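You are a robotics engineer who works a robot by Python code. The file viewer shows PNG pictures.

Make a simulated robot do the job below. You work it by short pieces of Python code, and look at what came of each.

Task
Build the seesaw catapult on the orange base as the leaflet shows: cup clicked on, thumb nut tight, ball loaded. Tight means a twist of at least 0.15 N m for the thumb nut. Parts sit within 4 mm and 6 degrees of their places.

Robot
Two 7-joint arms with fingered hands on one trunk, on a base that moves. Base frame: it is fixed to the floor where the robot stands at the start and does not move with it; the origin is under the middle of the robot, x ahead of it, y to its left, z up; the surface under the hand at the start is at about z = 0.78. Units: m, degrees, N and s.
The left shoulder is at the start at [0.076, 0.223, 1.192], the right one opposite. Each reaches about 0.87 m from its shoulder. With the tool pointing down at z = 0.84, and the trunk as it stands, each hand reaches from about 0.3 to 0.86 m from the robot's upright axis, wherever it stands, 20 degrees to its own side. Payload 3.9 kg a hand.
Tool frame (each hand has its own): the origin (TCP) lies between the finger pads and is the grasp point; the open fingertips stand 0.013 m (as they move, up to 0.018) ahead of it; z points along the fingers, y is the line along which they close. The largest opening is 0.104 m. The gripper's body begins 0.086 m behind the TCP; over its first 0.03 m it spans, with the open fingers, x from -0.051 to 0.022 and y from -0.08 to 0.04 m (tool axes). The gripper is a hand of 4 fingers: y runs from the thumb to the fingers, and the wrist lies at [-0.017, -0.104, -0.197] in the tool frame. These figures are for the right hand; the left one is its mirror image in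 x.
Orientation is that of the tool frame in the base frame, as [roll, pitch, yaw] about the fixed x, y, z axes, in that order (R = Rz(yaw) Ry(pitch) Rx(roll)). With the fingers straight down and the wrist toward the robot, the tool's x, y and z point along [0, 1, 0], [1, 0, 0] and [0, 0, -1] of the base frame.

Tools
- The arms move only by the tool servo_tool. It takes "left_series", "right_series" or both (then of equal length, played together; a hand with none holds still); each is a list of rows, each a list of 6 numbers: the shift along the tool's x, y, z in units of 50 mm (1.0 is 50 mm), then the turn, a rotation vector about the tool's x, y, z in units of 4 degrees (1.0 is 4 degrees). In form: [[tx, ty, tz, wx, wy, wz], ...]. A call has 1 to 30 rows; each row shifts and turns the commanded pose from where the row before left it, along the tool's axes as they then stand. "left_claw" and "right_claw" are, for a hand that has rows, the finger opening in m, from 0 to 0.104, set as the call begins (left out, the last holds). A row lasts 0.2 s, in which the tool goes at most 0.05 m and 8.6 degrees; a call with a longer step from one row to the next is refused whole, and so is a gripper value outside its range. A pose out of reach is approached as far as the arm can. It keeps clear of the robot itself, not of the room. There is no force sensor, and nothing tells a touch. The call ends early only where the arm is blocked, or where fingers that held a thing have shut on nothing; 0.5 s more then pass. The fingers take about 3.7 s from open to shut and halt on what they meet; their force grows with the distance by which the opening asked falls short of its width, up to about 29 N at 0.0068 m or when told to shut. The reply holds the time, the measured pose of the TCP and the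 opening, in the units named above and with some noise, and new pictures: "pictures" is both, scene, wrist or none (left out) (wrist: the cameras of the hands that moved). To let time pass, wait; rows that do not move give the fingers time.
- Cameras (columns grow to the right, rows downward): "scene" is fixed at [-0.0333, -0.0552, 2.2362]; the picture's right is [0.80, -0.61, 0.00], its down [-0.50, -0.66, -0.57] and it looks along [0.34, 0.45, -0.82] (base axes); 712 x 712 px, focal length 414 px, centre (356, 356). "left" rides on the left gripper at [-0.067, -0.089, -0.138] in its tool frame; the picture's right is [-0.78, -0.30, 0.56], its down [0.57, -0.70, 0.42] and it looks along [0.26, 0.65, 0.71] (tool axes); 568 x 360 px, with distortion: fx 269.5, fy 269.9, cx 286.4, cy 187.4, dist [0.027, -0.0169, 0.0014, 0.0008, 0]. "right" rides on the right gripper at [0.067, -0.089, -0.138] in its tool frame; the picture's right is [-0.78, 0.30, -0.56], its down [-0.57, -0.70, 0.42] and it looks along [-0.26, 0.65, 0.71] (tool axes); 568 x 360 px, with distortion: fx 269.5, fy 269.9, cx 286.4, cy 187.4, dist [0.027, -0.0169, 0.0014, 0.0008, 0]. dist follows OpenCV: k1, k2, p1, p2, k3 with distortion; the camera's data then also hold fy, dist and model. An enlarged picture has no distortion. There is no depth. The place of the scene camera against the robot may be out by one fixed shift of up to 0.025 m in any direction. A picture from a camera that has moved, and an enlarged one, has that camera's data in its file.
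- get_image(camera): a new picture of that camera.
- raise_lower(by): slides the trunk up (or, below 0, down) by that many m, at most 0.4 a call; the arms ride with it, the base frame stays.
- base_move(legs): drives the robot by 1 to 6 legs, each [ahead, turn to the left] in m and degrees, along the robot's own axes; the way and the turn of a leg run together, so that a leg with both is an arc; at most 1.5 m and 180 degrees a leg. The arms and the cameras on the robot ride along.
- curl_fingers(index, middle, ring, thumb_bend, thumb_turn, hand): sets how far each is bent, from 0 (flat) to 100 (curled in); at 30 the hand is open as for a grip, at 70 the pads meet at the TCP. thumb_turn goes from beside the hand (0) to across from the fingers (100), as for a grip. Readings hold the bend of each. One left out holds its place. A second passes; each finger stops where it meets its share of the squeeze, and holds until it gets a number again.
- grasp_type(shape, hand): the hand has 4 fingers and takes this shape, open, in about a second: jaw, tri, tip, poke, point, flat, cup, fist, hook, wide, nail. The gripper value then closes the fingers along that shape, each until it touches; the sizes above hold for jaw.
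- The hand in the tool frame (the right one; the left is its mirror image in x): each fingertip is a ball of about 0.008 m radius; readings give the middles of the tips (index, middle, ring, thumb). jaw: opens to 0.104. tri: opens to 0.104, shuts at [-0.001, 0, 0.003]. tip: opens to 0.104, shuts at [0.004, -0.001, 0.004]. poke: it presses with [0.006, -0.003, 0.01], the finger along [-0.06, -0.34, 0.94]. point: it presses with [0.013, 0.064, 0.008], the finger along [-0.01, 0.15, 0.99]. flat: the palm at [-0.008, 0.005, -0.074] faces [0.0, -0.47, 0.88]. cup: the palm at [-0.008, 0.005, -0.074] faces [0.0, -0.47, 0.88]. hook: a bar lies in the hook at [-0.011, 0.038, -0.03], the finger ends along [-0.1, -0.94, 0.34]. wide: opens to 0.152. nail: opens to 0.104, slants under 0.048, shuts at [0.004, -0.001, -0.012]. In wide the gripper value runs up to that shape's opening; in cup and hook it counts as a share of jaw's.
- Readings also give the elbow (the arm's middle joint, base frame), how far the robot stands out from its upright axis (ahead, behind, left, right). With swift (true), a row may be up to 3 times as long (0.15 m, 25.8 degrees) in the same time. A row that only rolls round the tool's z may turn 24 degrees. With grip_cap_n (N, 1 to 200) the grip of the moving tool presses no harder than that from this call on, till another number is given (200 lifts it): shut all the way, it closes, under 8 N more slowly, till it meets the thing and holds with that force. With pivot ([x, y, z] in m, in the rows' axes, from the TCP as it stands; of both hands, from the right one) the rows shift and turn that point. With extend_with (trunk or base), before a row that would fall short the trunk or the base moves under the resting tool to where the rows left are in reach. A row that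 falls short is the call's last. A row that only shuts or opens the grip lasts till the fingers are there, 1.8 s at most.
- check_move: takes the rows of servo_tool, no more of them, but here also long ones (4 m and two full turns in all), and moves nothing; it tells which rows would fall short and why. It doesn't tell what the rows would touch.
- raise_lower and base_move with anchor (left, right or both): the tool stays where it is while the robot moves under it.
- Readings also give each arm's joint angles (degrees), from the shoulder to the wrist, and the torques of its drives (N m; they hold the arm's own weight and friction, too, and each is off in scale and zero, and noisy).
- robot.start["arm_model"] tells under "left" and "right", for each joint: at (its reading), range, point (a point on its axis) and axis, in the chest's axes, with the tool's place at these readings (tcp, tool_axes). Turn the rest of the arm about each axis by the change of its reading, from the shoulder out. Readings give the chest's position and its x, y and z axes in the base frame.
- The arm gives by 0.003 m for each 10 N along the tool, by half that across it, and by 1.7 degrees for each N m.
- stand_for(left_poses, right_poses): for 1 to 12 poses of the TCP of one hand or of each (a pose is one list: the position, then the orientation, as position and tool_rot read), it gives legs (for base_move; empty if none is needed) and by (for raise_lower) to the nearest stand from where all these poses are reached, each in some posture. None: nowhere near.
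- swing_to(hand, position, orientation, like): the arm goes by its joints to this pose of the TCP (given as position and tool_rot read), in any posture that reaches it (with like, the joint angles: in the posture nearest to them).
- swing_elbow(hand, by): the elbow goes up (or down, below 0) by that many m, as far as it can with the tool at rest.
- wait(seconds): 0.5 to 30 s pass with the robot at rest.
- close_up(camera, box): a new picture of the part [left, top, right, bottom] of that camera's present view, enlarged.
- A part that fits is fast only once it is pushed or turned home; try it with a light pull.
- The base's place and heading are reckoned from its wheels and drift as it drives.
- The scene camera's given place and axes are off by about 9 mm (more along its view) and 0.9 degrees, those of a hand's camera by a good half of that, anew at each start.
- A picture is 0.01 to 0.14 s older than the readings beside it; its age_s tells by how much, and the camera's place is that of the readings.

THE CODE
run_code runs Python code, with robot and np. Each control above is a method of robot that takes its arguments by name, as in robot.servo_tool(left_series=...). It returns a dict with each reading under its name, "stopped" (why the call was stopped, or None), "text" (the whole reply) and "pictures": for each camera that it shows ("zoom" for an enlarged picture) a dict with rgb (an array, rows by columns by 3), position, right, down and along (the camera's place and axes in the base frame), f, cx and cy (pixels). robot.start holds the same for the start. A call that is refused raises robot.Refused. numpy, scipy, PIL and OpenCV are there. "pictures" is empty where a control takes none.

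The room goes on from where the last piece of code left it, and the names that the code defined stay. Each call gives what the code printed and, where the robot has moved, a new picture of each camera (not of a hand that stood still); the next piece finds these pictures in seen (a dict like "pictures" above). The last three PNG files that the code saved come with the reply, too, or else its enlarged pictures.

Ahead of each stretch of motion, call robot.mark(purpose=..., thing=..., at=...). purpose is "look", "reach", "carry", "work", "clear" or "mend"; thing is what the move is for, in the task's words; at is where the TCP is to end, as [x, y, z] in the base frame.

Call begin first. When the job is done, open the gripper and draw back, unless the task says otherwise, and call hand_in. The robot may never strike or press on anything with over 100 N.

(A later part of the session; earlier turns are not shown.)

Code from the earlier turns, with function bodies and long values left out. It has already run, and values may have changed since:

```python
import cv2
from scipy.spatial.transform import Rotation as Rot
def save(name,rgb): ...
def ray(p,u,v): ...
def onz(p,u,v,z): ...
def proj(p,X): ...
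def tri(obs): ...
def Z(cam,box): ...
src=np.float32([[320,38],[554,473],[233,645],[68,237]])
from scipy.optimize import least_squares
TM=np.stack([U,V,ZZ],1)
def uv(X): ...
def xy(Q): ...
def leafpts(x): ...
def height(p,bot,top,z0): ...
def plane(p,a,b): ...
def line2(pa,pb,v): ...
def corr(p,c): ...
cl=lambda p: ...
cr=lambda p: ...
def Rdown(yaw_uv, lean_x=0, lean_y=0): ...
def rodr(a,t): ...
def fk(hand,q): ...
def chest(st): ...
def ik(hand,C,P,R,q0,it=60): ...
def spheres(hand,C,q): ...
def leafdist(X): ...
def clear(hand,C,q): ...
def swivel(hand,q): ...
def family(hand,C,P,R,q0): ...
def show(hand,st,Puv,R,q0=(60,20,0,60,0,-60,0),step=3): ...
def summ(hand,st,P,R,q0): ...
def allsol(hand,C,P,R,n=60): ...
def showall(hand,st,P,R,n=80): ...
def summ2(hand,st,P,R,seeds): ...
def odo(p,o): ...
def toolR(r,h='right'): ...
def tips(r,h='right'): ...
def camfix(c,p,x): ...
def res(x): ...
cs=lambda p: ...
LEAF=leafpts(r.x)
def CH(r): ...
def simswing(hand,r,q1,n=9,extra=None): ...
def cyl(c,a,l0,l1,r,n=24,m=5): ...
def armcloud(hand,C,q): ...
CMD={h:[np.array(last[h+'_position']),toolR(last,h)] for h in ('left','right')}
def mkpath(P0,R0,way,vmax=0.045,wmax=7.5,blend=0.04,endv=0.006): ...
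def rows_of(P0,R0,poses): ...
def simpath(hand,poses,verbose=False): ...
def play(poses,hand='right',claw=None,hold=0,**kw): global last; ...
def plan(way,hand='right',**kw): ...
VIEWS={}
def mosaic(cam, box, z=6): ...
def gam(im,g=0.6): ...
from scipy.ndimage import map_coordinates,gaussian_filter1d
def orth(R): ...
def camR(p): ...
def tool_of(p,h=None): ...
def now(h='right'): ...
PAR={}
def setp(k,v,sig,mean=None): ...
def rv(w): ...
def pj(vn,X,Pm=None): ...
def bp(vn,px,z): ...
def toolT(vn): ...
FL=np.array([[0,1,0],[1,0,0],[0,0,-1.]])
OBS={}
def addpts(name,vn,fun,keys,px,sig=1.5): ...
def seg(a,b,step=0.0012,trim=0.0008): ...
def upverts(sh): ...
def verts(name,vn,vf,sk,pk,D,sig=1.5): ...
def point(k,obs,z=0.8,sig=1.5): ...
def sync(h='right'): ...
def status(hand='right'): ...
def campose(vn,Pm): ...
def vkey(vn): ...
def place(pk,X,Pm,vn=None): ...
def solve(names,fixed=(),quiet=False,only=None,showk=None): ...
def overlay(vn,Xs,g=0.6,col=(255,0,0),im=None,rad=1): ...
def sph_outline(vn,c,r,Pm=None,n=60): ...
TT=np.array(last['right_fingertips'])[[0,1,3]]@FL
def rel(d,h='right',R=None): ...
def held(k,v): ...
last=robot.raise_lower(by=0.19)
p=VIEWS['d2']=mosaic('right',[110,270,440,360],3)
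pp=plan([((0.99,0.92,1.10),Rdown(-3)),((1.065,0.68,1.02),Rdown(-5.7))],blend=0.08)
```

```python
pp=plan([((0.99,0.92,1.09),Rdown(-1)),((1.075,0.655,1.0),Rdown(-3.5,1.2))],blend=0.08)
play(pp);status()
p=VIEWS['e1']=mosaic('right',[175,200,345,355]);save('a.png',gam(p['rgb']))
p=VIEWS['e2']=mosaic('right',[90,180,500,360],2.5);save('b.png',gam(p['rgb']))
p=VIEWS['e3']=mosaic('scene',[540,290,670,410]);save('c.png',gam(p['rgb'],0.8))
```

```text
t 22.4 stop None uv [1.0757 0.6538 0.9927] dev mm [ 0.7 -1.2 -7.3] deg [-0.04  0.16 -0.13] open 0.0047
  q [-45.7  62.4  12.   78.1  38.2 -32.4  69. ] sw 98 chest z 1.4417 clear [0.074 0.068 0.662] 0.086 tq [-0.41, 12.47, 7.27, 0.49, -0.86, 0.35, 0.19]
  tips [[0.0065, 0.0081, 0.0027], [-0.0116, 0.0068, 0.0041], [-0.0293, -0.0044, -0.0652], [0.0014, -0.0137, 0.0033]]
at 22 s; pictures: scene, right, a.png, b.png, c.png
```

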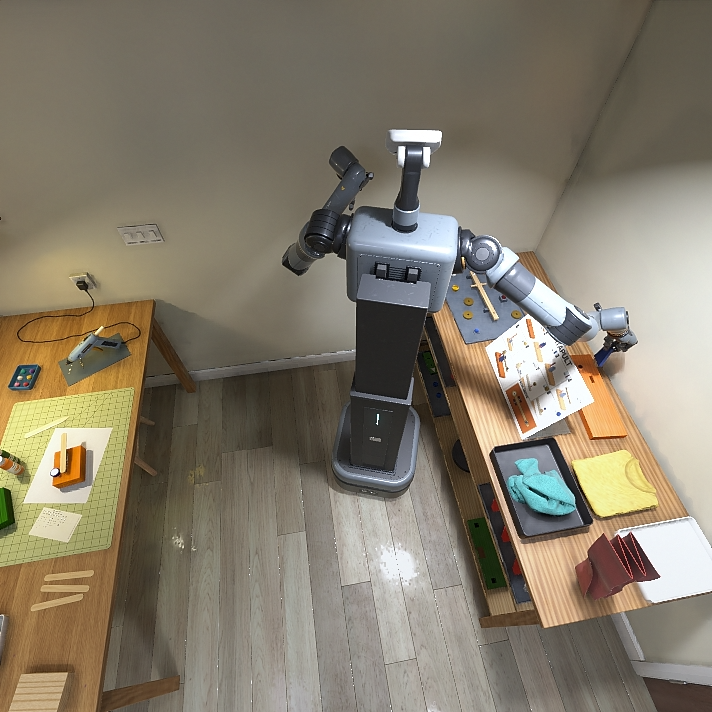

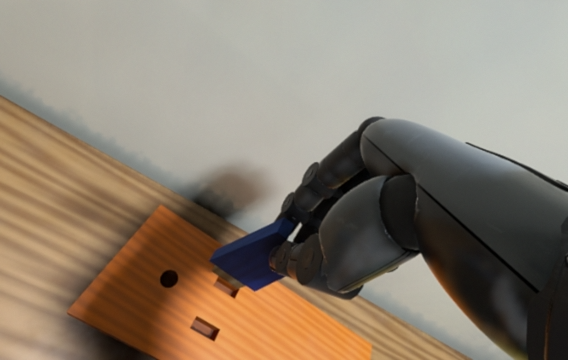

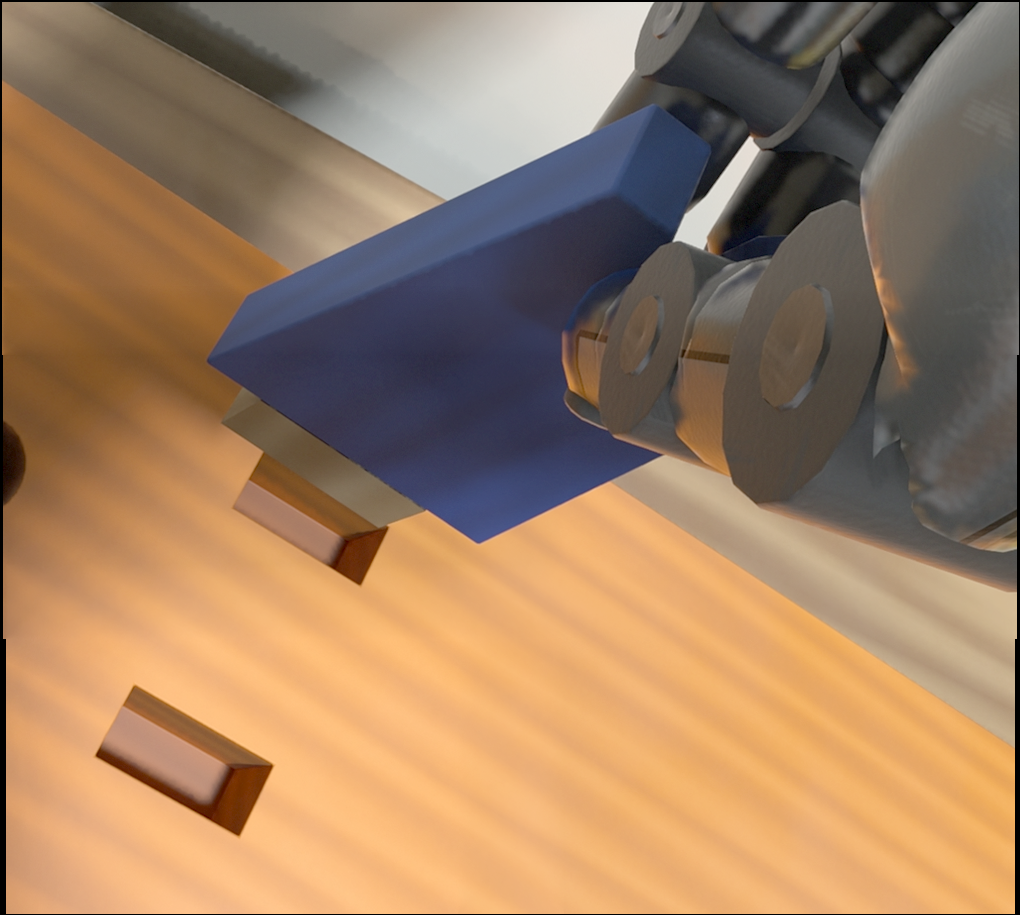

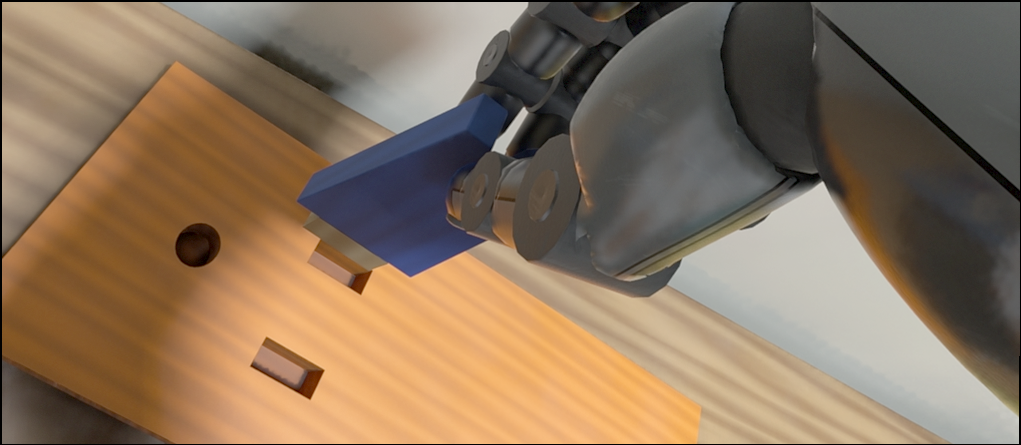

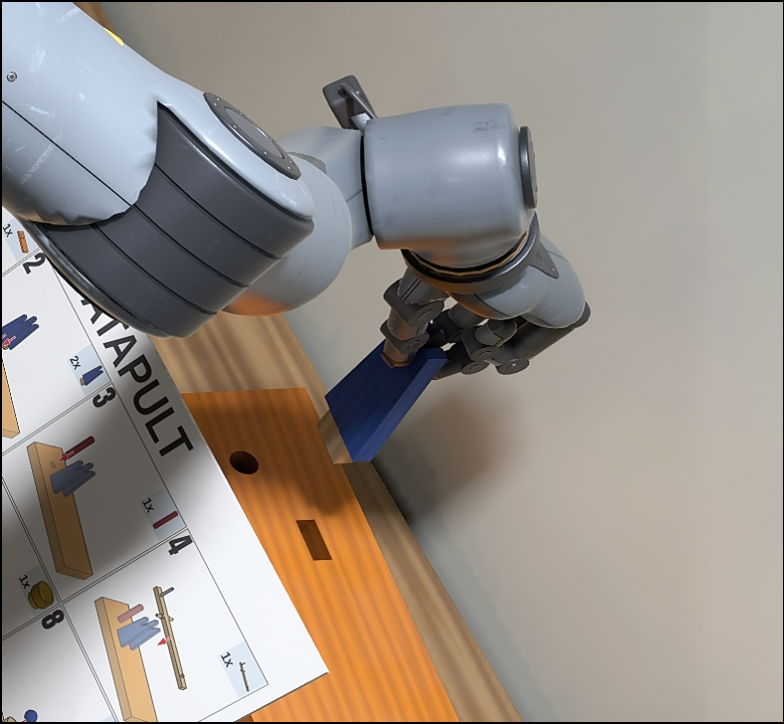

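```python
def baseverts(sh):
    hw,yl,yr,hy,sx,st,sw,hr,th,sd=sh;D=dict(BL=(hw,yl,0),BR=(hw,-yr,0),FR=(-hw,-yr,0),FL=(-hw,yl,0),H=(0,hy,0),FRb=(-hw,-yr,-th))
    for n,x in (('F',sx),('N',-sx)):
        for f_,g in (('f',-1),('b',1)):
            for s_,k in (('l',1),('r',-1)): D[n+f_+s_]=(x+g*st,k*sw,0);D[n+f_+s_+'d']=(x+g*st,k*sw,-sd)
    return D
setp('s_base',[.065,.12,.24,.062,.024,.0065,.0155,.0085,.03,.018],[.002,.003,.004,.002,.001,.001,.001,.001,.004,.004]);setp('base',[1.067,0.633,0.806,0,0,-0.1],[.02,.02,.02,.001,.001,.1])
def okeys(vn,sk,pk): return [sk,pk]+([vkey(VIEWS[vn]['hand'])] if pk.startswith('h_') and 'hand' in VIEWS[vn] else [])
def verts(name,vn,vf,sk,pk,D,sig=1.5):
    vkey(vn);ks=list(D)
    def fun(Pm): Vx=vf(Pm[sk]);return place(pk,np.array([Vx[k] for k in ks]),Pm,vn)
    addpts(name,vn,fun,okeys(vn,sk,pk),[D[k] for k in ks],sig)
def measure(vn,q,tang,rng,thr=2.5):
    im=VIEWS[vn].get('g')
    if im is None: im=VIEWS[vn]['g']=cv2.GaussianBlur(255*(VIEWS[vn]['rgb']/255.).astype(np.float32)**0.8,(0,0),0.7)
    t=tang/np.linalg.norm(tang,axis=1)[:,None];n=np.c_[-t[:,1],t[:,0]];ss=np.arange(-rng-2,rng+2.01,0.25)
    G=q[:,None,None,:]+ss[None,:,None,None]*n[:,None,None,:]+np.arange(-2,3)[None,None,:,None]*t[:,None,None,:]
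    pr=np.stack([map_coordinates(im[...,c],[G[...,1],G[...,0]],order=1,mode='nearest').mean(2) for c in range(3)],-1)
    g=np.linalg.norm(gaussian_filter1d(pr,2.5,axis=1,order=1),axis=2)*4
    gw=g*np.exp(-0.5*(ss/(rng*1.0))**2);k=gw[:,8:-8].argmax(1)+8;out=[];ok=[]
    for i in range(len(q)):
        j=k[i]
        for _ in range(6): j=int(np.clip(j+np.argmax(g[i,j-1:j+2])-1,1,len(ss)-2))
        a_,b_,c_=g[i,j-1:j+2];d=0.5*(a_-c_)/(a_-2*b_+c_-1e-9);out.append(q[i]+n[i]*(ss[j]+0.25*np.clip(d,-1,1)))
        ok.append(b_>thr and abs(ss[j])<=rng and 5<out[-1][0]<im.shape[1]-5 and 5<out[-1][1]<im.shape[0]-5)
    return np.array(out),n,np.array(ok)
EDG={}
def curve(name,vn,f2,keys,rng=4,sig=None):
    # f2(Pm,eps) -> 3D points along the curves (shifted by eps along them)
    vkey(vn);q=pj(vn,f2(PAR,0));m,n,ok=measure(vn,q,pj(vn,f2(PAR,1e-3))-q,rng);sc=VIEWS[vn]['cam']=='scene'
    OBS.pop(name,None);OBS[name]=dict(v=vn,fun=lambda Pm:f2(Pm,0)[ok],keys=keys,px=m[ok],n=n[ok],sig=sig or (0.6 if sc else 1.5),c=0.7 if sc else 1.5);EDG[name]=(vn,f2,keys,sig)
def remeasure(name,rng=2.5): vn,f2,keys,sig=EDG[name];curve(name,vn,f2,keys,rng,sig)
def edges(name,vn,vf,sk,pk,E,rng=4,n=7):
    A=[];B=[];T=[]
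    for e in E.split():
        e=e.split(':');a_,b_=e[0].split('-');t0,t1=(float(e[1]),float(e[2])) if len(e)>1 else (0.13,0.87)
        A+=[a_]*n;B+=[b_]*n;T+=list(np.linspace(t0,t1,n))
    T=np.array(T)[:,None]
    def f2(Pm,eps): Vx=vf(Pm[sk]);return place(pk,np.array([Vx[k] for k in A])*(1-T-eps)+np.array([Vx[k] for k in B])*(T+eps),Pm,vn)
    curve(name,vn,f2,okeys(vn,sk,pk),rng)
def draw(vn,box=None,k=1,g=0.6,extra=None):
    im=gam(VIEWS[vn]['rgb'],g);o=np.zeros(2)
    if box is not None: im=im[box[1]:box[3],box[0]:box[2]];o=np.array(box[:2])
    im=cv2.resize(im,None,fx=k,fy=k,interpolation=cv2.INTER_CUBIC) if k!=1 else im.copy()
    def dots(Q,col):
        for q in (Q-o+0.5)*k-0.5: cv2.circle(im,(int(round(q[0]*16)),int(round(q[1]*16))),18,col,-1,cv2.LINE_AA,4)
    for ob in OBS.values():
        if ob['v']==vn: dots(ob['px'],(0,255,0));dots(pj(vn,ob['fun'](PAR)),(255,0,0))
    if extra is not None: dots(pj(vn,extra),(255,0,255))
    return im
VIEWS['e3']['hand']='e1';held('h_e1',PAR['h_d1'])
verts('b_e1','e1',baseverts,'s_base','base',dict(Nfl=(95,755),Nbl=(134,684),Nbr=(273,765),Nfr=(240,836),Ffl=(232,507),Ffr=(361,586),Fbr=(389,527),Nbrd=(231,768),Fbrd=(346,540)))
verts('b_e2','e2',baseverts,'s_base','base',dict(BL=(176,61),BR=(702,409),H=(198,245)))
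verts('b_BH0','BH0',baseverts,'s_base','base',dict(BL=(340,98),H=(218,245),Ffl=(320,359),Fbl=(357,358),Fbr=(392,436),Ffr=(356,438)))
verts('b_BR0','BR0',baseverts,'s_base','base',dict(BR=(627,536),FR=(217,559),FRb=(174,597)))
verts('u_e1','e1',upverts,'s_up','h_e1',dict(Tbl=(653,103),Tfl=(613,195),Ibl=(711,146),Bfl=(206,360),Bfr=(478,544),Bbl=(247,295),Efl=(221,421),Efr=(378,528)))
verts('u_e3','e3',upverts,'s_up','h_e1',dict(Bfl=(325,397),Bfr=(355,462),Bbr=(373,460),Tbr=(449,358),Efl=(317,427),Efr=(335,464)))
solve(list(OBS),quiet=True)
edges('be_e1','e1',baseverts,'s_base','base','Nfl-Nbl Nbl-Nbr Nbr-Nfr Nfr-Nfl Ffl-Ffr Ffr-Fbr Ffl-Fbl:0.1:0.7 BL-BR:0.08:0.27 BL-BR:0.55:0.85')
edges('be_e3','e3',baseverts,'s_base','base','Ffl-Ffr Ffr-Fbr Ffl-Fbl Fbl-Fbr BL-BR:0.25:0.6 BL-FL:0.1:0.6',2.5)
UE='Tbl-Bbl Bbl-Bfl Bfl-Bfr Bfr-Tfr:0.05:0.4 Efl-Efr Tbl-Ibl Efr-Ufr:0.1:0.7'
edges('ue_e1','e1',upverts,'s_up','h_e1',UE)
US='Bfl-Tfl:0.05:0.55 Bbr-Tbr Bfr-Bbr Efl-Efr Bfl-Bfr'
edges('ue_e3','e3',upverts,'s_up','h_e1',US,2.5)
solve(list(OBS),showk=['right','scene','base','s_base','s_up','h_e1',vkey('e1')])
save('a.png',draw('e1'));save('b.png',draw('e3',[200,320,480,600],3))
print(uv(last['right_position']),toolT('e1')[0]+PAR[vkey('e1')][:3])
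```

```text
base [ 1.0599  0.6294  0.8103  0.0001 -0.0002 -0.1047] +- [1.1 1.1 1.8 0.9 1.  2. ]
  h_e1 [-0.0022  0.0001 -0.0886 -0.0008 -0.0237 -0.067 ] +- [0.9 0.7 1.4 1.9 2.7 3.8]
  right [-0.0016  0.0012 -0.0036  0.0016 -0.0038  0.0125] +- [0.6 0.6 1.5 1.8 2.1 1.7]
  s_base [0.0646 0.1198 0.2401 0.0618 0.0239 0.0064 0.0154 0.0085 0.0288 0.0223] +- [0.2 0.3 0.5 0.4 0.1 0.  0.1 1.  0.9 0.6]
  s_up [0.0997 0.0247 0.0159 0.0058 0.0081 0.0049 0.007  0.0198 0.0151 0.0059
 0.0173] +- [0.4 0.1 0.1 0.  0.1 0.1 0.3 0.2 0.1 0.2 0.4]
  scene [ 0.0108  0.0052  0.0224 -0.0032  0.0104  0.0018] +- [3.5 3.9 2.7 1.9 1.8 1.8]
  v_r22.4 [ 0.0004 -0.0001  0.0003  0.0001 -0.0002 -0.0002] +- [0.7 0.7 0.7 1.3 1.4 1.3]
  med res {'k_0': 3.1, 'k_1': 2.92, 'k_2': 2.8, 'k_3': 3.35, 'p_w3_d2': 3.36, 'b_BH0': 0.62, 'b_BR0': 0.66, 'u_e1': 0.61, 'u_e3': 1.14, 'be_e1': 0.1, 'be_e3': 0.09, 'ue_e1': 0.26, 'ue_e3': 0.13}
[1.0752 0.6532 0.9939] [1.0761 0.6537 0.993 ]
at 22 s; pictures: a.png, b.png
```

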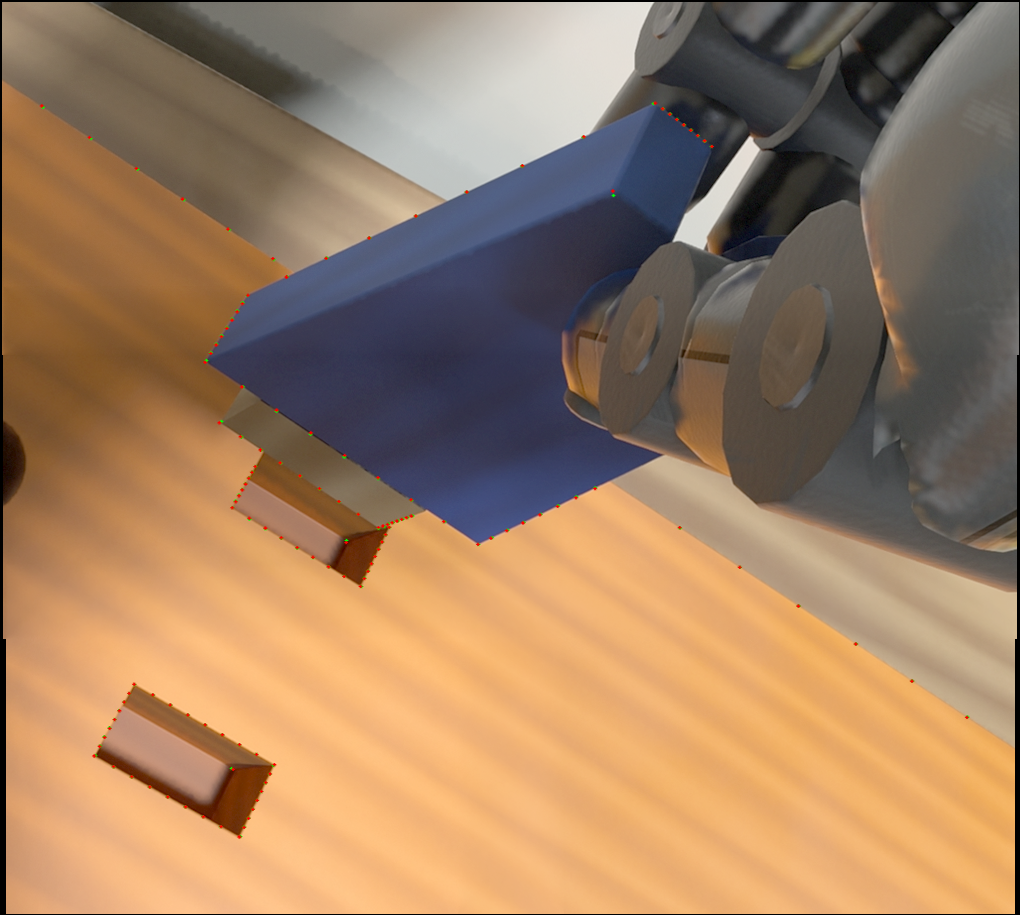

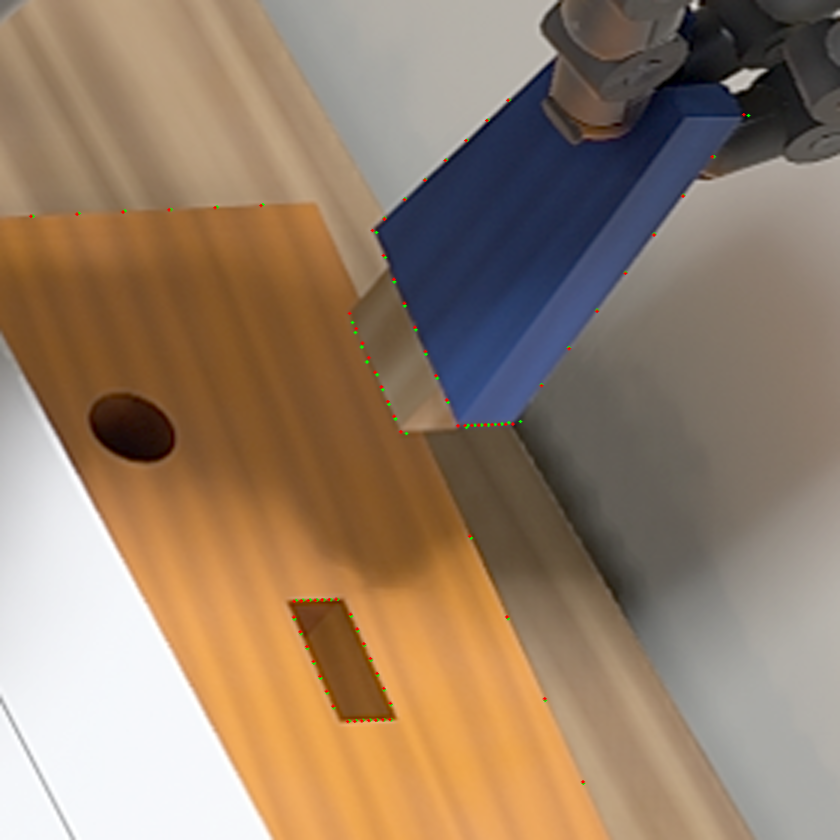

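```python
def updleaf():
    global LEAF
    r=least_squares(lambda x:(pj('A0',uv(leafpts(x)))-src).ravel(),[0.94,0.25,-0.5,0.5,0.42,0.3]);LEAF=leafpts(r.x);print(r.x[4:],uv(LEAF))
updleaf()
def tool_est(vn):
    t,R=toolT(vn);e=PAR[vkey(vn)];o=uv(VIEWS[vn]['position']);return rv(e[3:])@(t-o)+o+e[:3],rv(e[3:])@R
def syncv(vn,h='right'):
    t,R=tool_est(vn);print('resync mm',np.round(1000*(t-uv(CMD[h][0])),1),'deg',np.round(np.degrees(Rot.from_matrix(TM@R@CMD[h][1].T).as_rotvec())@TM,2));CMD[h]=[xy(t),TM@R]
def tool_for(hk,Po,Ro):
    c=PAR[hk];Rh=Ro@rv(c[3:6]).T;return Po-Rh@c[:3],TM@Rh@FL
def onbase(x,y,z): return place('base',[x,y,z],PAR)[0]
RB=lambda:rv(PAR['base'][3:])
def inbase(pk,vn,X=(0,0,0)):
    Q=place(pk,np.array([X,np.add(X,[1,0,0]),np.add(X,[0,1,0]),np.add(X,[0,0,1])]),PAR,vn);Q=(Q-PAR['base'][:3])@RB()
    return np.round(1000*Q[0],2),np.round(np.degrees(Rot.from_matrix((Q[1:]-Q[0]).T).as_rotvec()),2)
syncv('e1')
pp=plan([tool_for('h_e1',onbase(0.0239,0,0.0173+0.008),RB())],vmax=0.025);simpath('right',pp)
play(pp);status()
def upview(tag,prev,slotE,baseS='Ffl-Ffr Ffr-Fbr BL-BR:0.55:0.7 BL-FL:0.1:0.6',ue=UE,us=US):
    a,b=tag+'1',tag+'3'
    VIEWS[a]=mosaic('right',[150,190,345,360]);VIEWS[b]=mosaic('scene',[540,300,658,418]);VIEWS[b]['hand']=a;held('h_'+a,PAR[prev]);vkey(a)
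    for rg in (22,8,3):
        N=['be_'+a,'ue_'+a]
        edges(N[0],a,baseverts,'s_base','base',slotE,rg);edges(N[1],a,upverts,'s_up','h_'+a,ue,min(rg,12))
        if rg<20:
            N+=['be_'+b,'ue_'+b];edges(N[2],b,baseverts,'s_base','base',baseS,2);edges(N[3],b,upverts,'s_up','h_'+a,us,2.5)
        solve(N,only=['h_'+a,vkey(a)],quiet=rg>3)
    print('tenon',inbase('h_'+a,a,(0,0,-0.0173)))
    save('a.png',draw(a));save('b.png',draw(b,[180,260,460,540],3))
upview('f','h_e1','Nfl-Nbl Nbl-Nbr Nbr-Nfr Nfr-Nfl Ffl-Ffr BL-BR:0.1:0.2 BL-BR:0.6:0.7')
```

```text
[0.4195 0.2999] [[0.88   0.8556 1.0423]
 [0.8748 0.4362 1.0423]
 [0.7242 0.438  0.783 ]
 [0.7295 0.8575 0.783 ]]
resync mm [ 1.1 -1.3 -7. ] deg [ 0.17 -0.06  0.12]
sim: n 5 min clear [0.032 0.056 0.667 0.045] err 0.0002 q [-32.  59.   0.  59.  43. -22.  60.] sw 97
t 23.7 stop None uv [1.0863 0.6256 0.926 ] dev mm [-1.6 -1.   1.9] deg [ 0.1  -0.12  0.13] open 0.0039
  q [-32.4  59.    1.2  59.5  42.8 -22.9  59. ] sw 96 chest z 1.4417 clear [0.034 0.057 0.691] 0.046 tq [-0.96, 14.16, 6.12, 0.24, -0.76, 0.36, 0.18]
  tips [[0.0067, 0.0078, 0.0034], [-0.0106, 0.0064, 0.0035], [-0.0293, -0.0044, -0.0652], [-0.0002, -0.014, 0.0034]]
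  h_f1 [-0.0026 -0.0015 -0.089  -0.0141 -0.0194 -0.0538] +- [0.1 0.1 0.2 1.6 1.2 4.2]
  v_r23.7 [ 0.0005 -0.0008  0.0005  0.0001 -0.     -0.0015] +- [0.3 0.3 0.3 1.1 1.1 0.9]
  med res {'be_f1': 0.28, 'ue_f1': 0.26, 'be_f3': 0.07, 'ue_f3': 0.11}
tenon (array([22.35, -4.  , 10.1 ]), array([-0.88,  0.31,  0.54]))
at 24 s; pictures: scene, right, a.png, b.png
```

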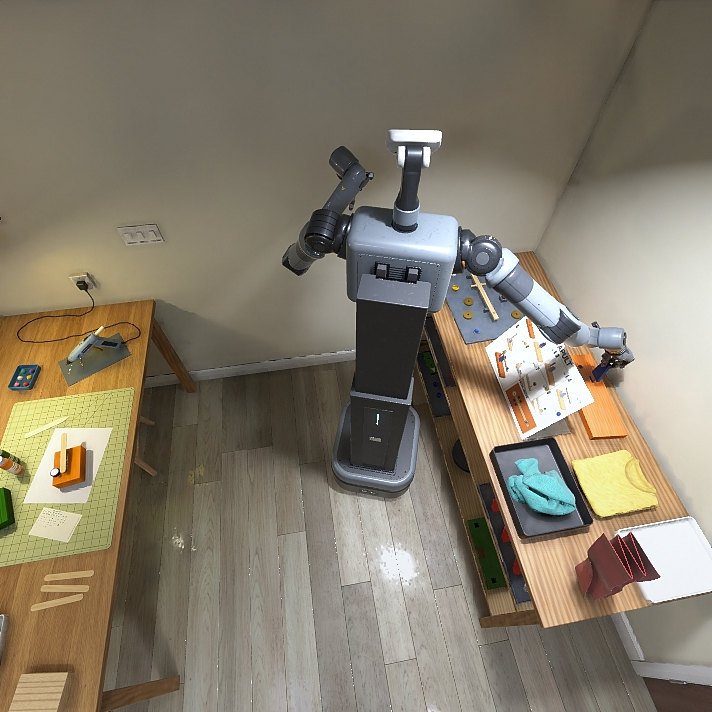

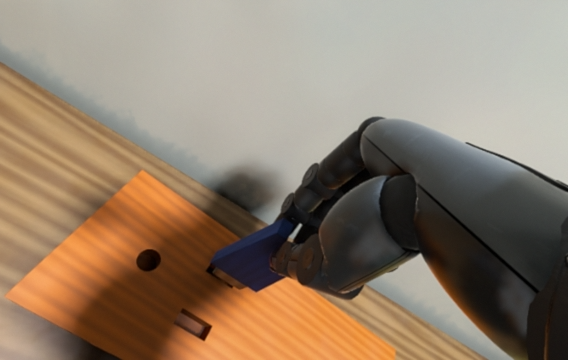

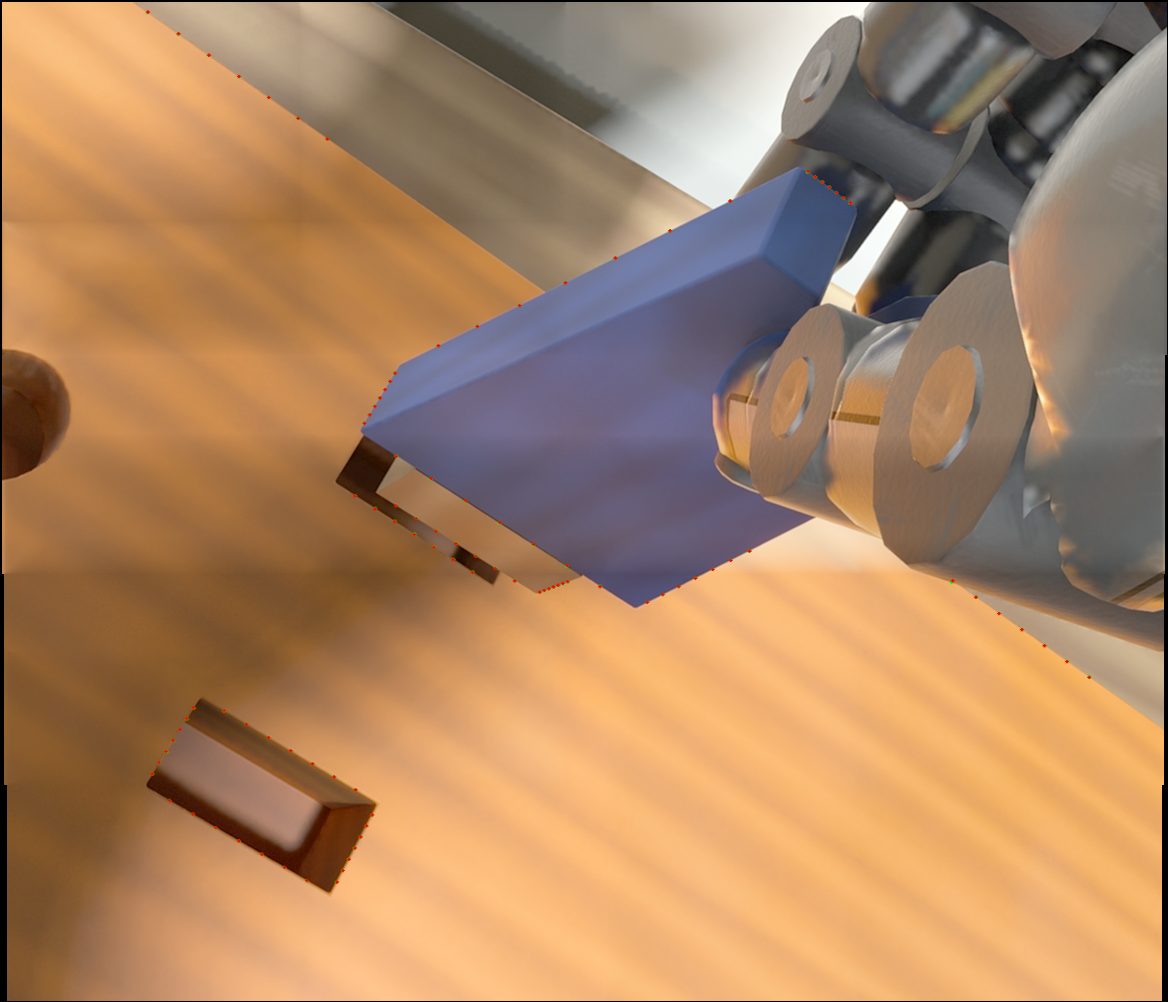

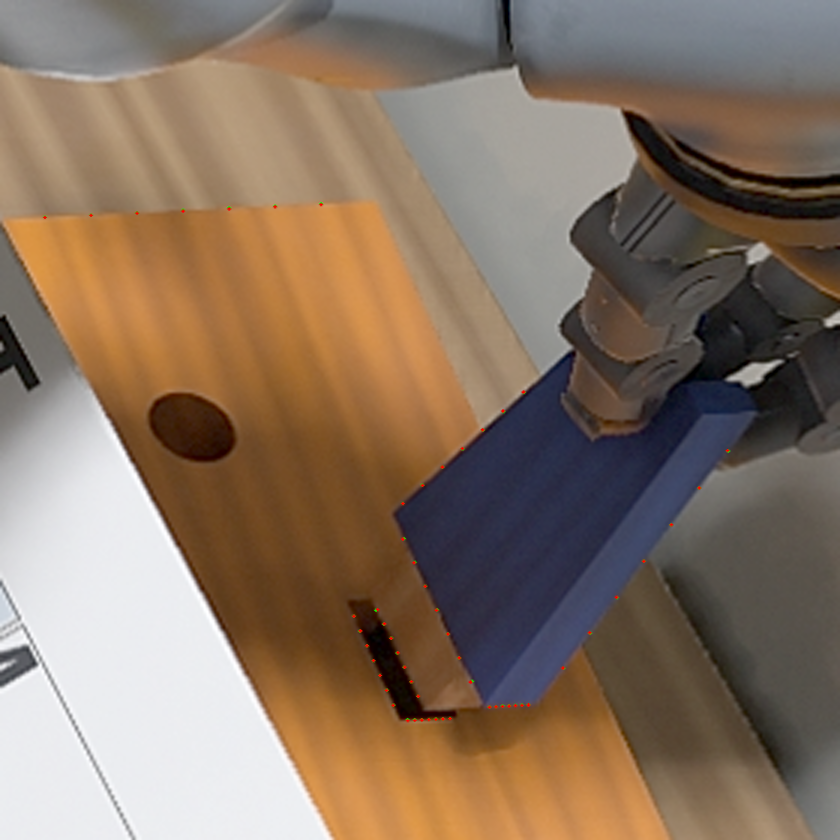

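```python
solve(list(OBS),showk=['right','base','s_up','h_f1']);print(inbase('h_f1','f1',(0,0,-0.0173)))
def step_to(hk,vn,Po,Ro,h='right'):
    # relative correction: what the tool must do from where it is seen to be, applied to the commanded pose
    t,R=tool_est(vn);tt,Rt=tool_for(hk,Po,Ro);d=tt-t;dR=Rt@(TM@R).T
    print('step mm',np.round(1000*d,2),'deg',np.round(np.degrees(Rot.from_matrix(dR).as_rotvec())@TM,2))
    return uv(CMD[h][0])+d,dR@CMD[h][1]
play(plan([step_to('h_f1','f1',onbase(0.0239,0,0.0173+0.0045),RB())]));status()
upview('g','h_f1','Nfl-Nbl Nbl-Nbr Nbr-Nfr Nfr-Nfl BL-BR:0.1:0.2 BL-BR:0.6:0.7')
```

```text
base [ 1.0598  0.6298  0.8098  0.0001 -0.0002 -0.1047] +- [0.9 0.9 1.6 0.9 1.  1.8]
  h_f1 [-0.0026 -0.0015 -0.0891 -0.0137 -0.0189 -0.0547] +- [0.8 0.7 1.4 2.2 2.5 4.7]
  right [-0.0015  0.0012 -0.0033  0.0011 -0.004   0.0133] +- [0.6 0.6 1.4 1.7 2.  1.5]
  s_up [0.0997 0.0247 0.0158 0.0058 0.0081 0.0049 0.007  0.0198 0.0151 0.0059
 0.0174] +- [0.3 0.1 0.1 0.  0.1 0.1 0.3 0.2 0.1 0.1 0.3]
  med res {'k_0': 3.08, 'k_1': 3.08, 'k_2': 2.82, 'k_3': 3.41, 'p_w3_d2': 3.34, 'be_e1': 0.11, 'be_e3': 0.1, 'ue_e1': 0.2, 'ue_e3': 0.13, 'be_f1': 0.16, 'ue_f1': 0.21, 'be_f3': 0.04, 'ue_f3': 0.1}
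(array([22.32, -4.  , 10.13]), array([-0.85,  0.35,  0.53]))
step mm [ 1.19  2.26 -5.59] deg [ 0.81 -0.43 -0.53]
t 24.7 stop None uv [1.0864 0.6286 0.9221] dev mm [-2.8 -0.2  3.6] deg [ 0.07 -0.04  0.22] open 0.0039
  q [-31.1  58.    1.1  58.2  42.  -22.4  59.4] sw 95 chest z 1.4417 clear [0.03  0.057 0.689] 0.042 tq [-0.44, 15.0, 5.56, 0.18, -0.6, 0.37, 0.09]
  tips [[0.0067, 0.0078, 0.0034], [-0.0106, 0.0064, 0.0035], [-0.0293, -0.0044, -0.0652], [-0.0002, -0.014, 0.0034]]
  h_g1 [-0.0025 -0.0015 -0.0892 -0.0138 -0.0185 -0.0575] +- [0.1 0.1 0.2 1.6 1.2 4.3]
  v_r24.7 [ 0.0008  0.0002 -0.0005  0.0003 -0.0012 -0.0001] +- [0.3 0.3 0.3 1.1 1.2 0.9]
  med res {'be_g1': 0.15, 'ue_g1': 0.23, 'be_g3': 0.09, 'ue_g3': 0.09}
tenon (array([23.45,  1.54,  5.33]), array([ 0.08, -0.08, -0.21]))
at 25 s; pictures: scene, right, a.png, b.png
```

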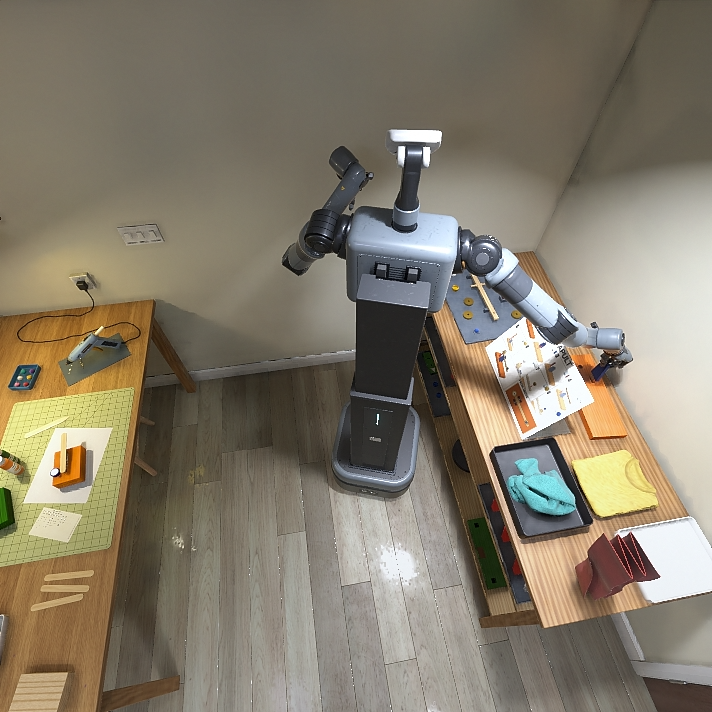

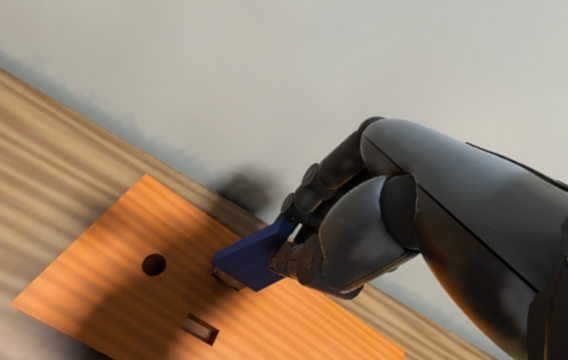

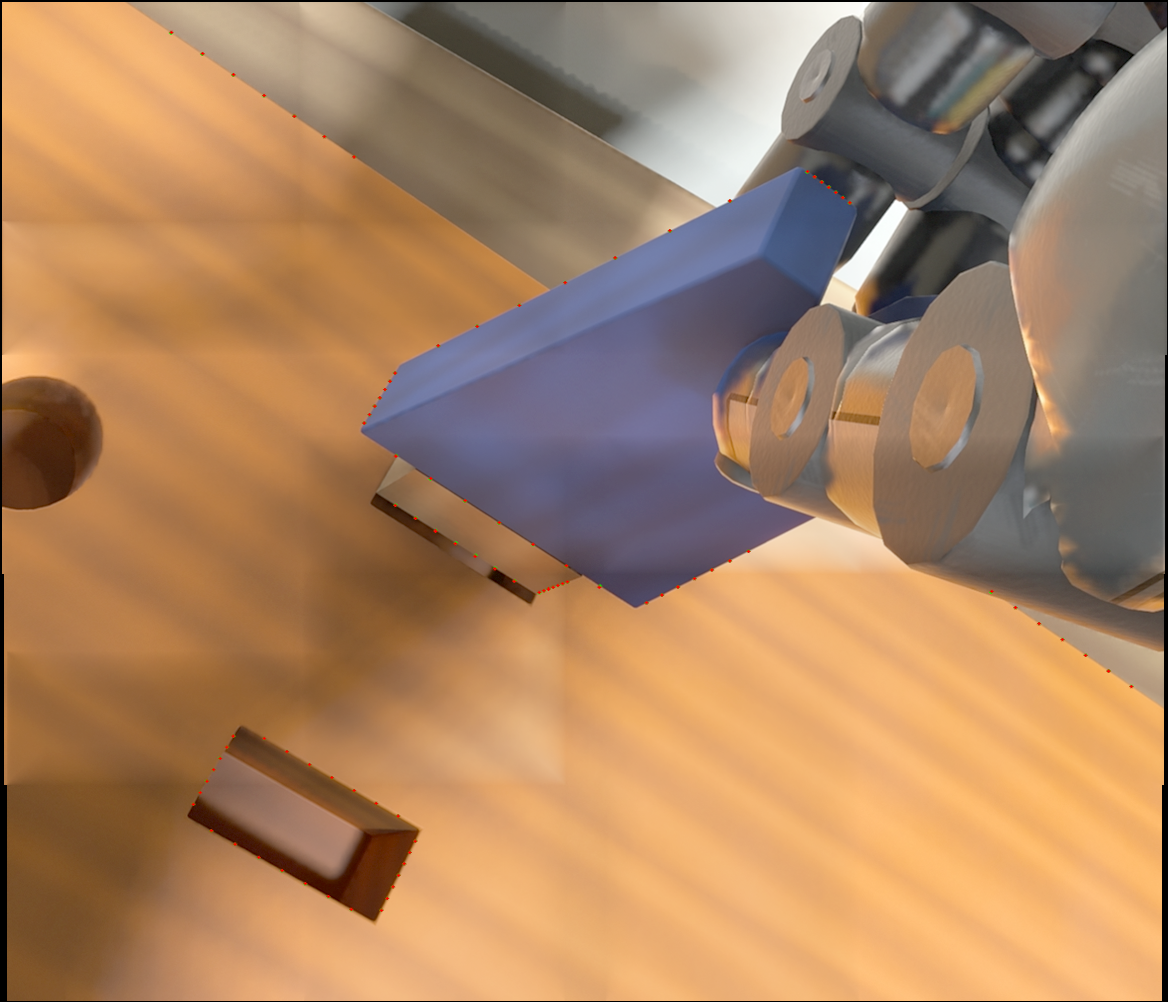

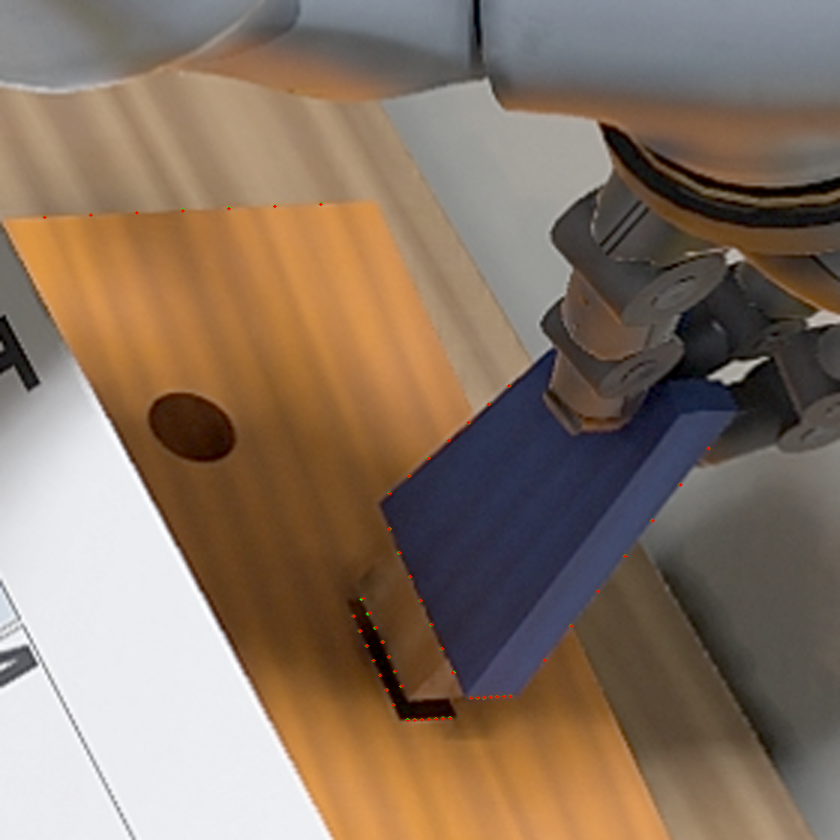

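```python
def relb(d,h='right'): return (uv(CMD[h][0])+RB()@np.array(d)/1000,CMD[h][1])
def steps(ds,h='right',**kw): return play([(xy(relb(d,h)[0]),CMD[h][1]) for d in ds],hand=h,**kw)
steps([(0.45,-1.4,-1.5),(0.45,-1.4,-3.5),(0.45,-1.4,-5.5),(0.45,-1.4,-7.5)]);status()
UE2='Tbl-Bbl Bbl-Bfl Bfl-Bfr Bfr-Tfr:0.05:0.4 Tbl-Ibl';US2='Bfl-Tfl:0.05:0.55 Bbr-Tbr Bfr-Bbr Bfl-Bfr'
NS='Nfl-Nbl Nbl-Nbr Nbr-Nfr Nfr-Nfl BL-BR:0.1:0.2 BL-BR:0.6:0.7'
upview('h','h_g1',NS,ue=UE2,us=US2)
```

```text
t 25.9 stop None uv [1.0876 0.6281 0.9138] dev mm [-1.9  0.8  2.8] deg [ 0.12 -0.01  0.21] open 0.0039
  q [-29.7  57.7   0.1  56.2  42.8 -21.6  58.3] sw 94 chest z 1.4417 clear [0.029 0.056 0.691] 0.041 tq [-0.85, 14.98, 6.38, 0.16, -0.77, 0.36, 0.15]
  tips [[0.0067, 0.0078, 0.0034], [-0.0106, 0.0064, 0.0035], [-0.0293, -0.0044, -0.0652], [-0.0002, -0.014, 0.0034]]
  h_h1 [-0.0029 -0.0013 -0.0889 -0.0124 -0.0157 -0.0524] +- [0.1 0.1 0.3 1.8 1.5 4.6]
  v_r25.9 [ 0.0008 -0.0012  0.0013 -0.0015 -0.0011 -0.0002] +- [0.3 0.3 0.3 1.2 1.2 0.9]
  med res {'be_h1': 0.11, 'ue_h1': 0.16, 'be_h3': 0.17, 'ue_h3': 0.05}
tenon (array([24.36, -0.37, -0.68]), array([0.08, 0.14, 0.1 ]))
at 26 s; pictures: scene, right, a.png, b.png
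```

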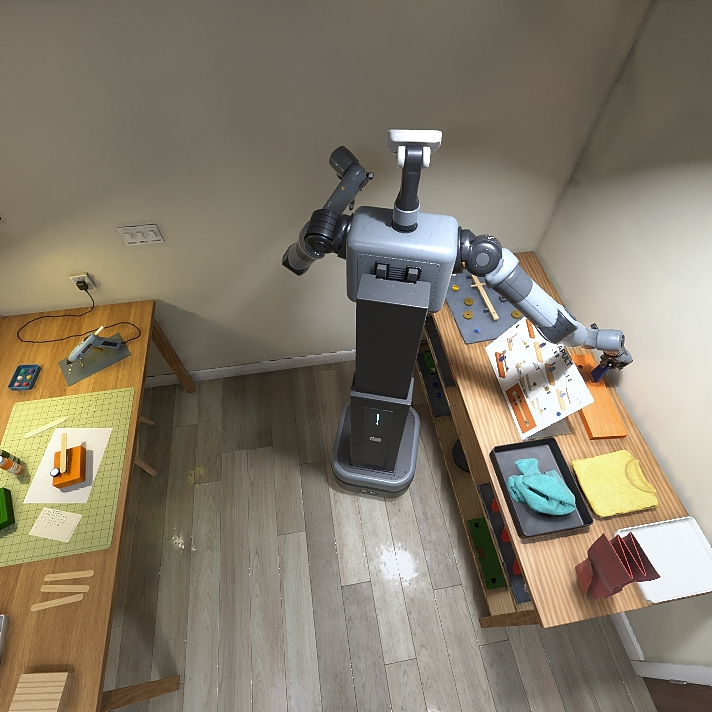

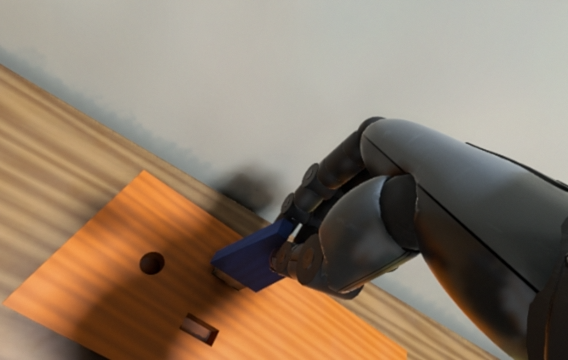

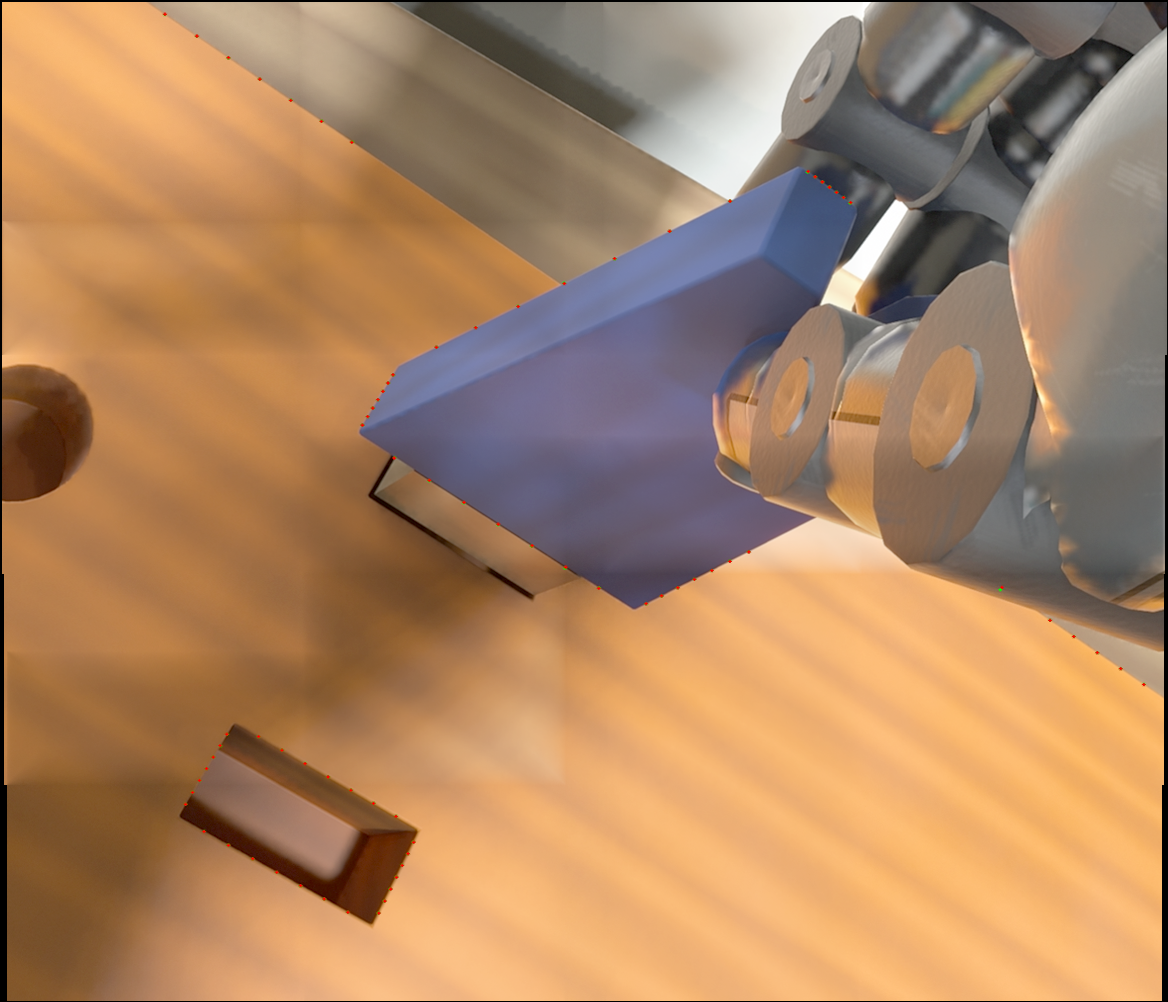

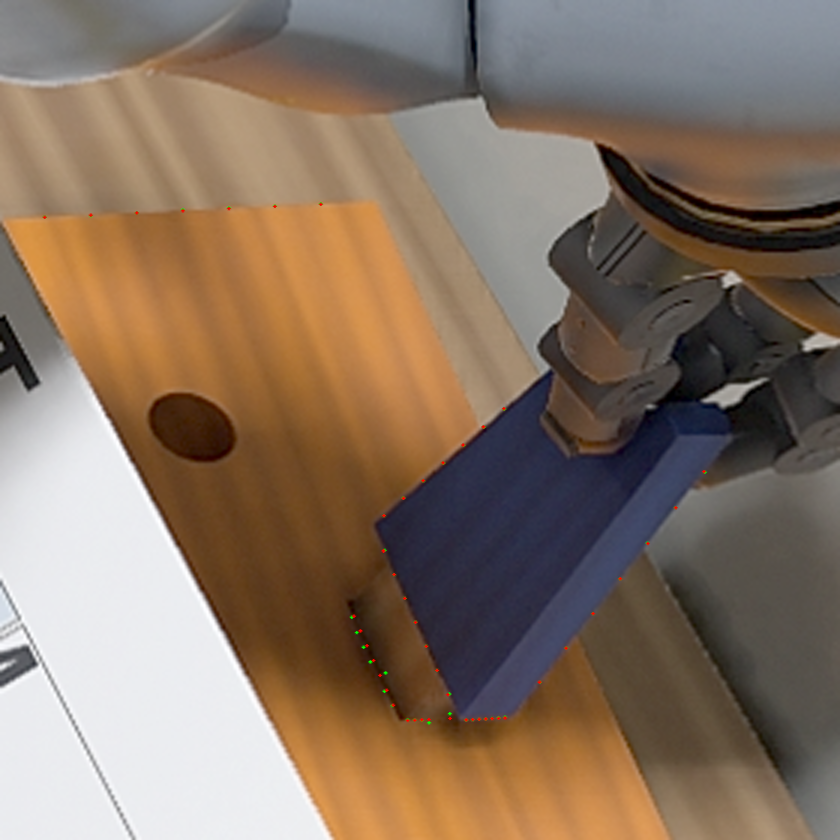

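```python
robot.mark(purpose='work',thing='first blue upright',at=list(xy(relb((0,0,-17))[0])))
steps([(-0.7,0.4,-z) for z in (3,6,9,12,15,17.5,19.5)]);status()
upview('i','h_h1',NS,baseS='BL-BR:0.55:0.7 BL-FL:0.1:0.6',ue=UE2,us=US2)
```

```text
t 27.5 stop None uv [1.087  0.6277 0.897 ] dev mm [-1.8 -0.1  5.5] deg [-0.05 -0.05  0.24] open 0.0038
  q [-25.3  56.1  -2.3  50.8  43.5 -19.6  55.9] sw 92 chest z 1.4419 clear [0.022 0.057 0.688] 0.033 tq [-0.22, 13.57, 3.52, 0.89, -0.28, 0.24, 0.15]
  tips [[0.0067, 0.0078, 0.0034], [-0.0103, 0.0063, 0.0028], [-0.0293, -0.0044, -0.0652], [-0.0002, -0.014, 0.0034]]
  h_i1 [-0.0027 -0.0015 -0.0884 -0.014  -0.0208 -0.0531] +- [0.1 0.1 0.3 1.8 1.5 4.6]
  v_r27.5 [ 0.0003  0.0001  0.0011 -0.0001 -0.0004  0.0003] +- [0.3 0.3 0.3 1.2 1.2 1.1]
  med res {'be_i1': 0.17, 'ue_i1': 0.15, 'be_i3': 0.04, 'ue_i3': 0.22}
tenon (array([ 23.61,   0.52, -17.33]), array([ 0.05, -0.28,  0.05]))
at 28 s; pictures: scene, right, a.png, b.png
```

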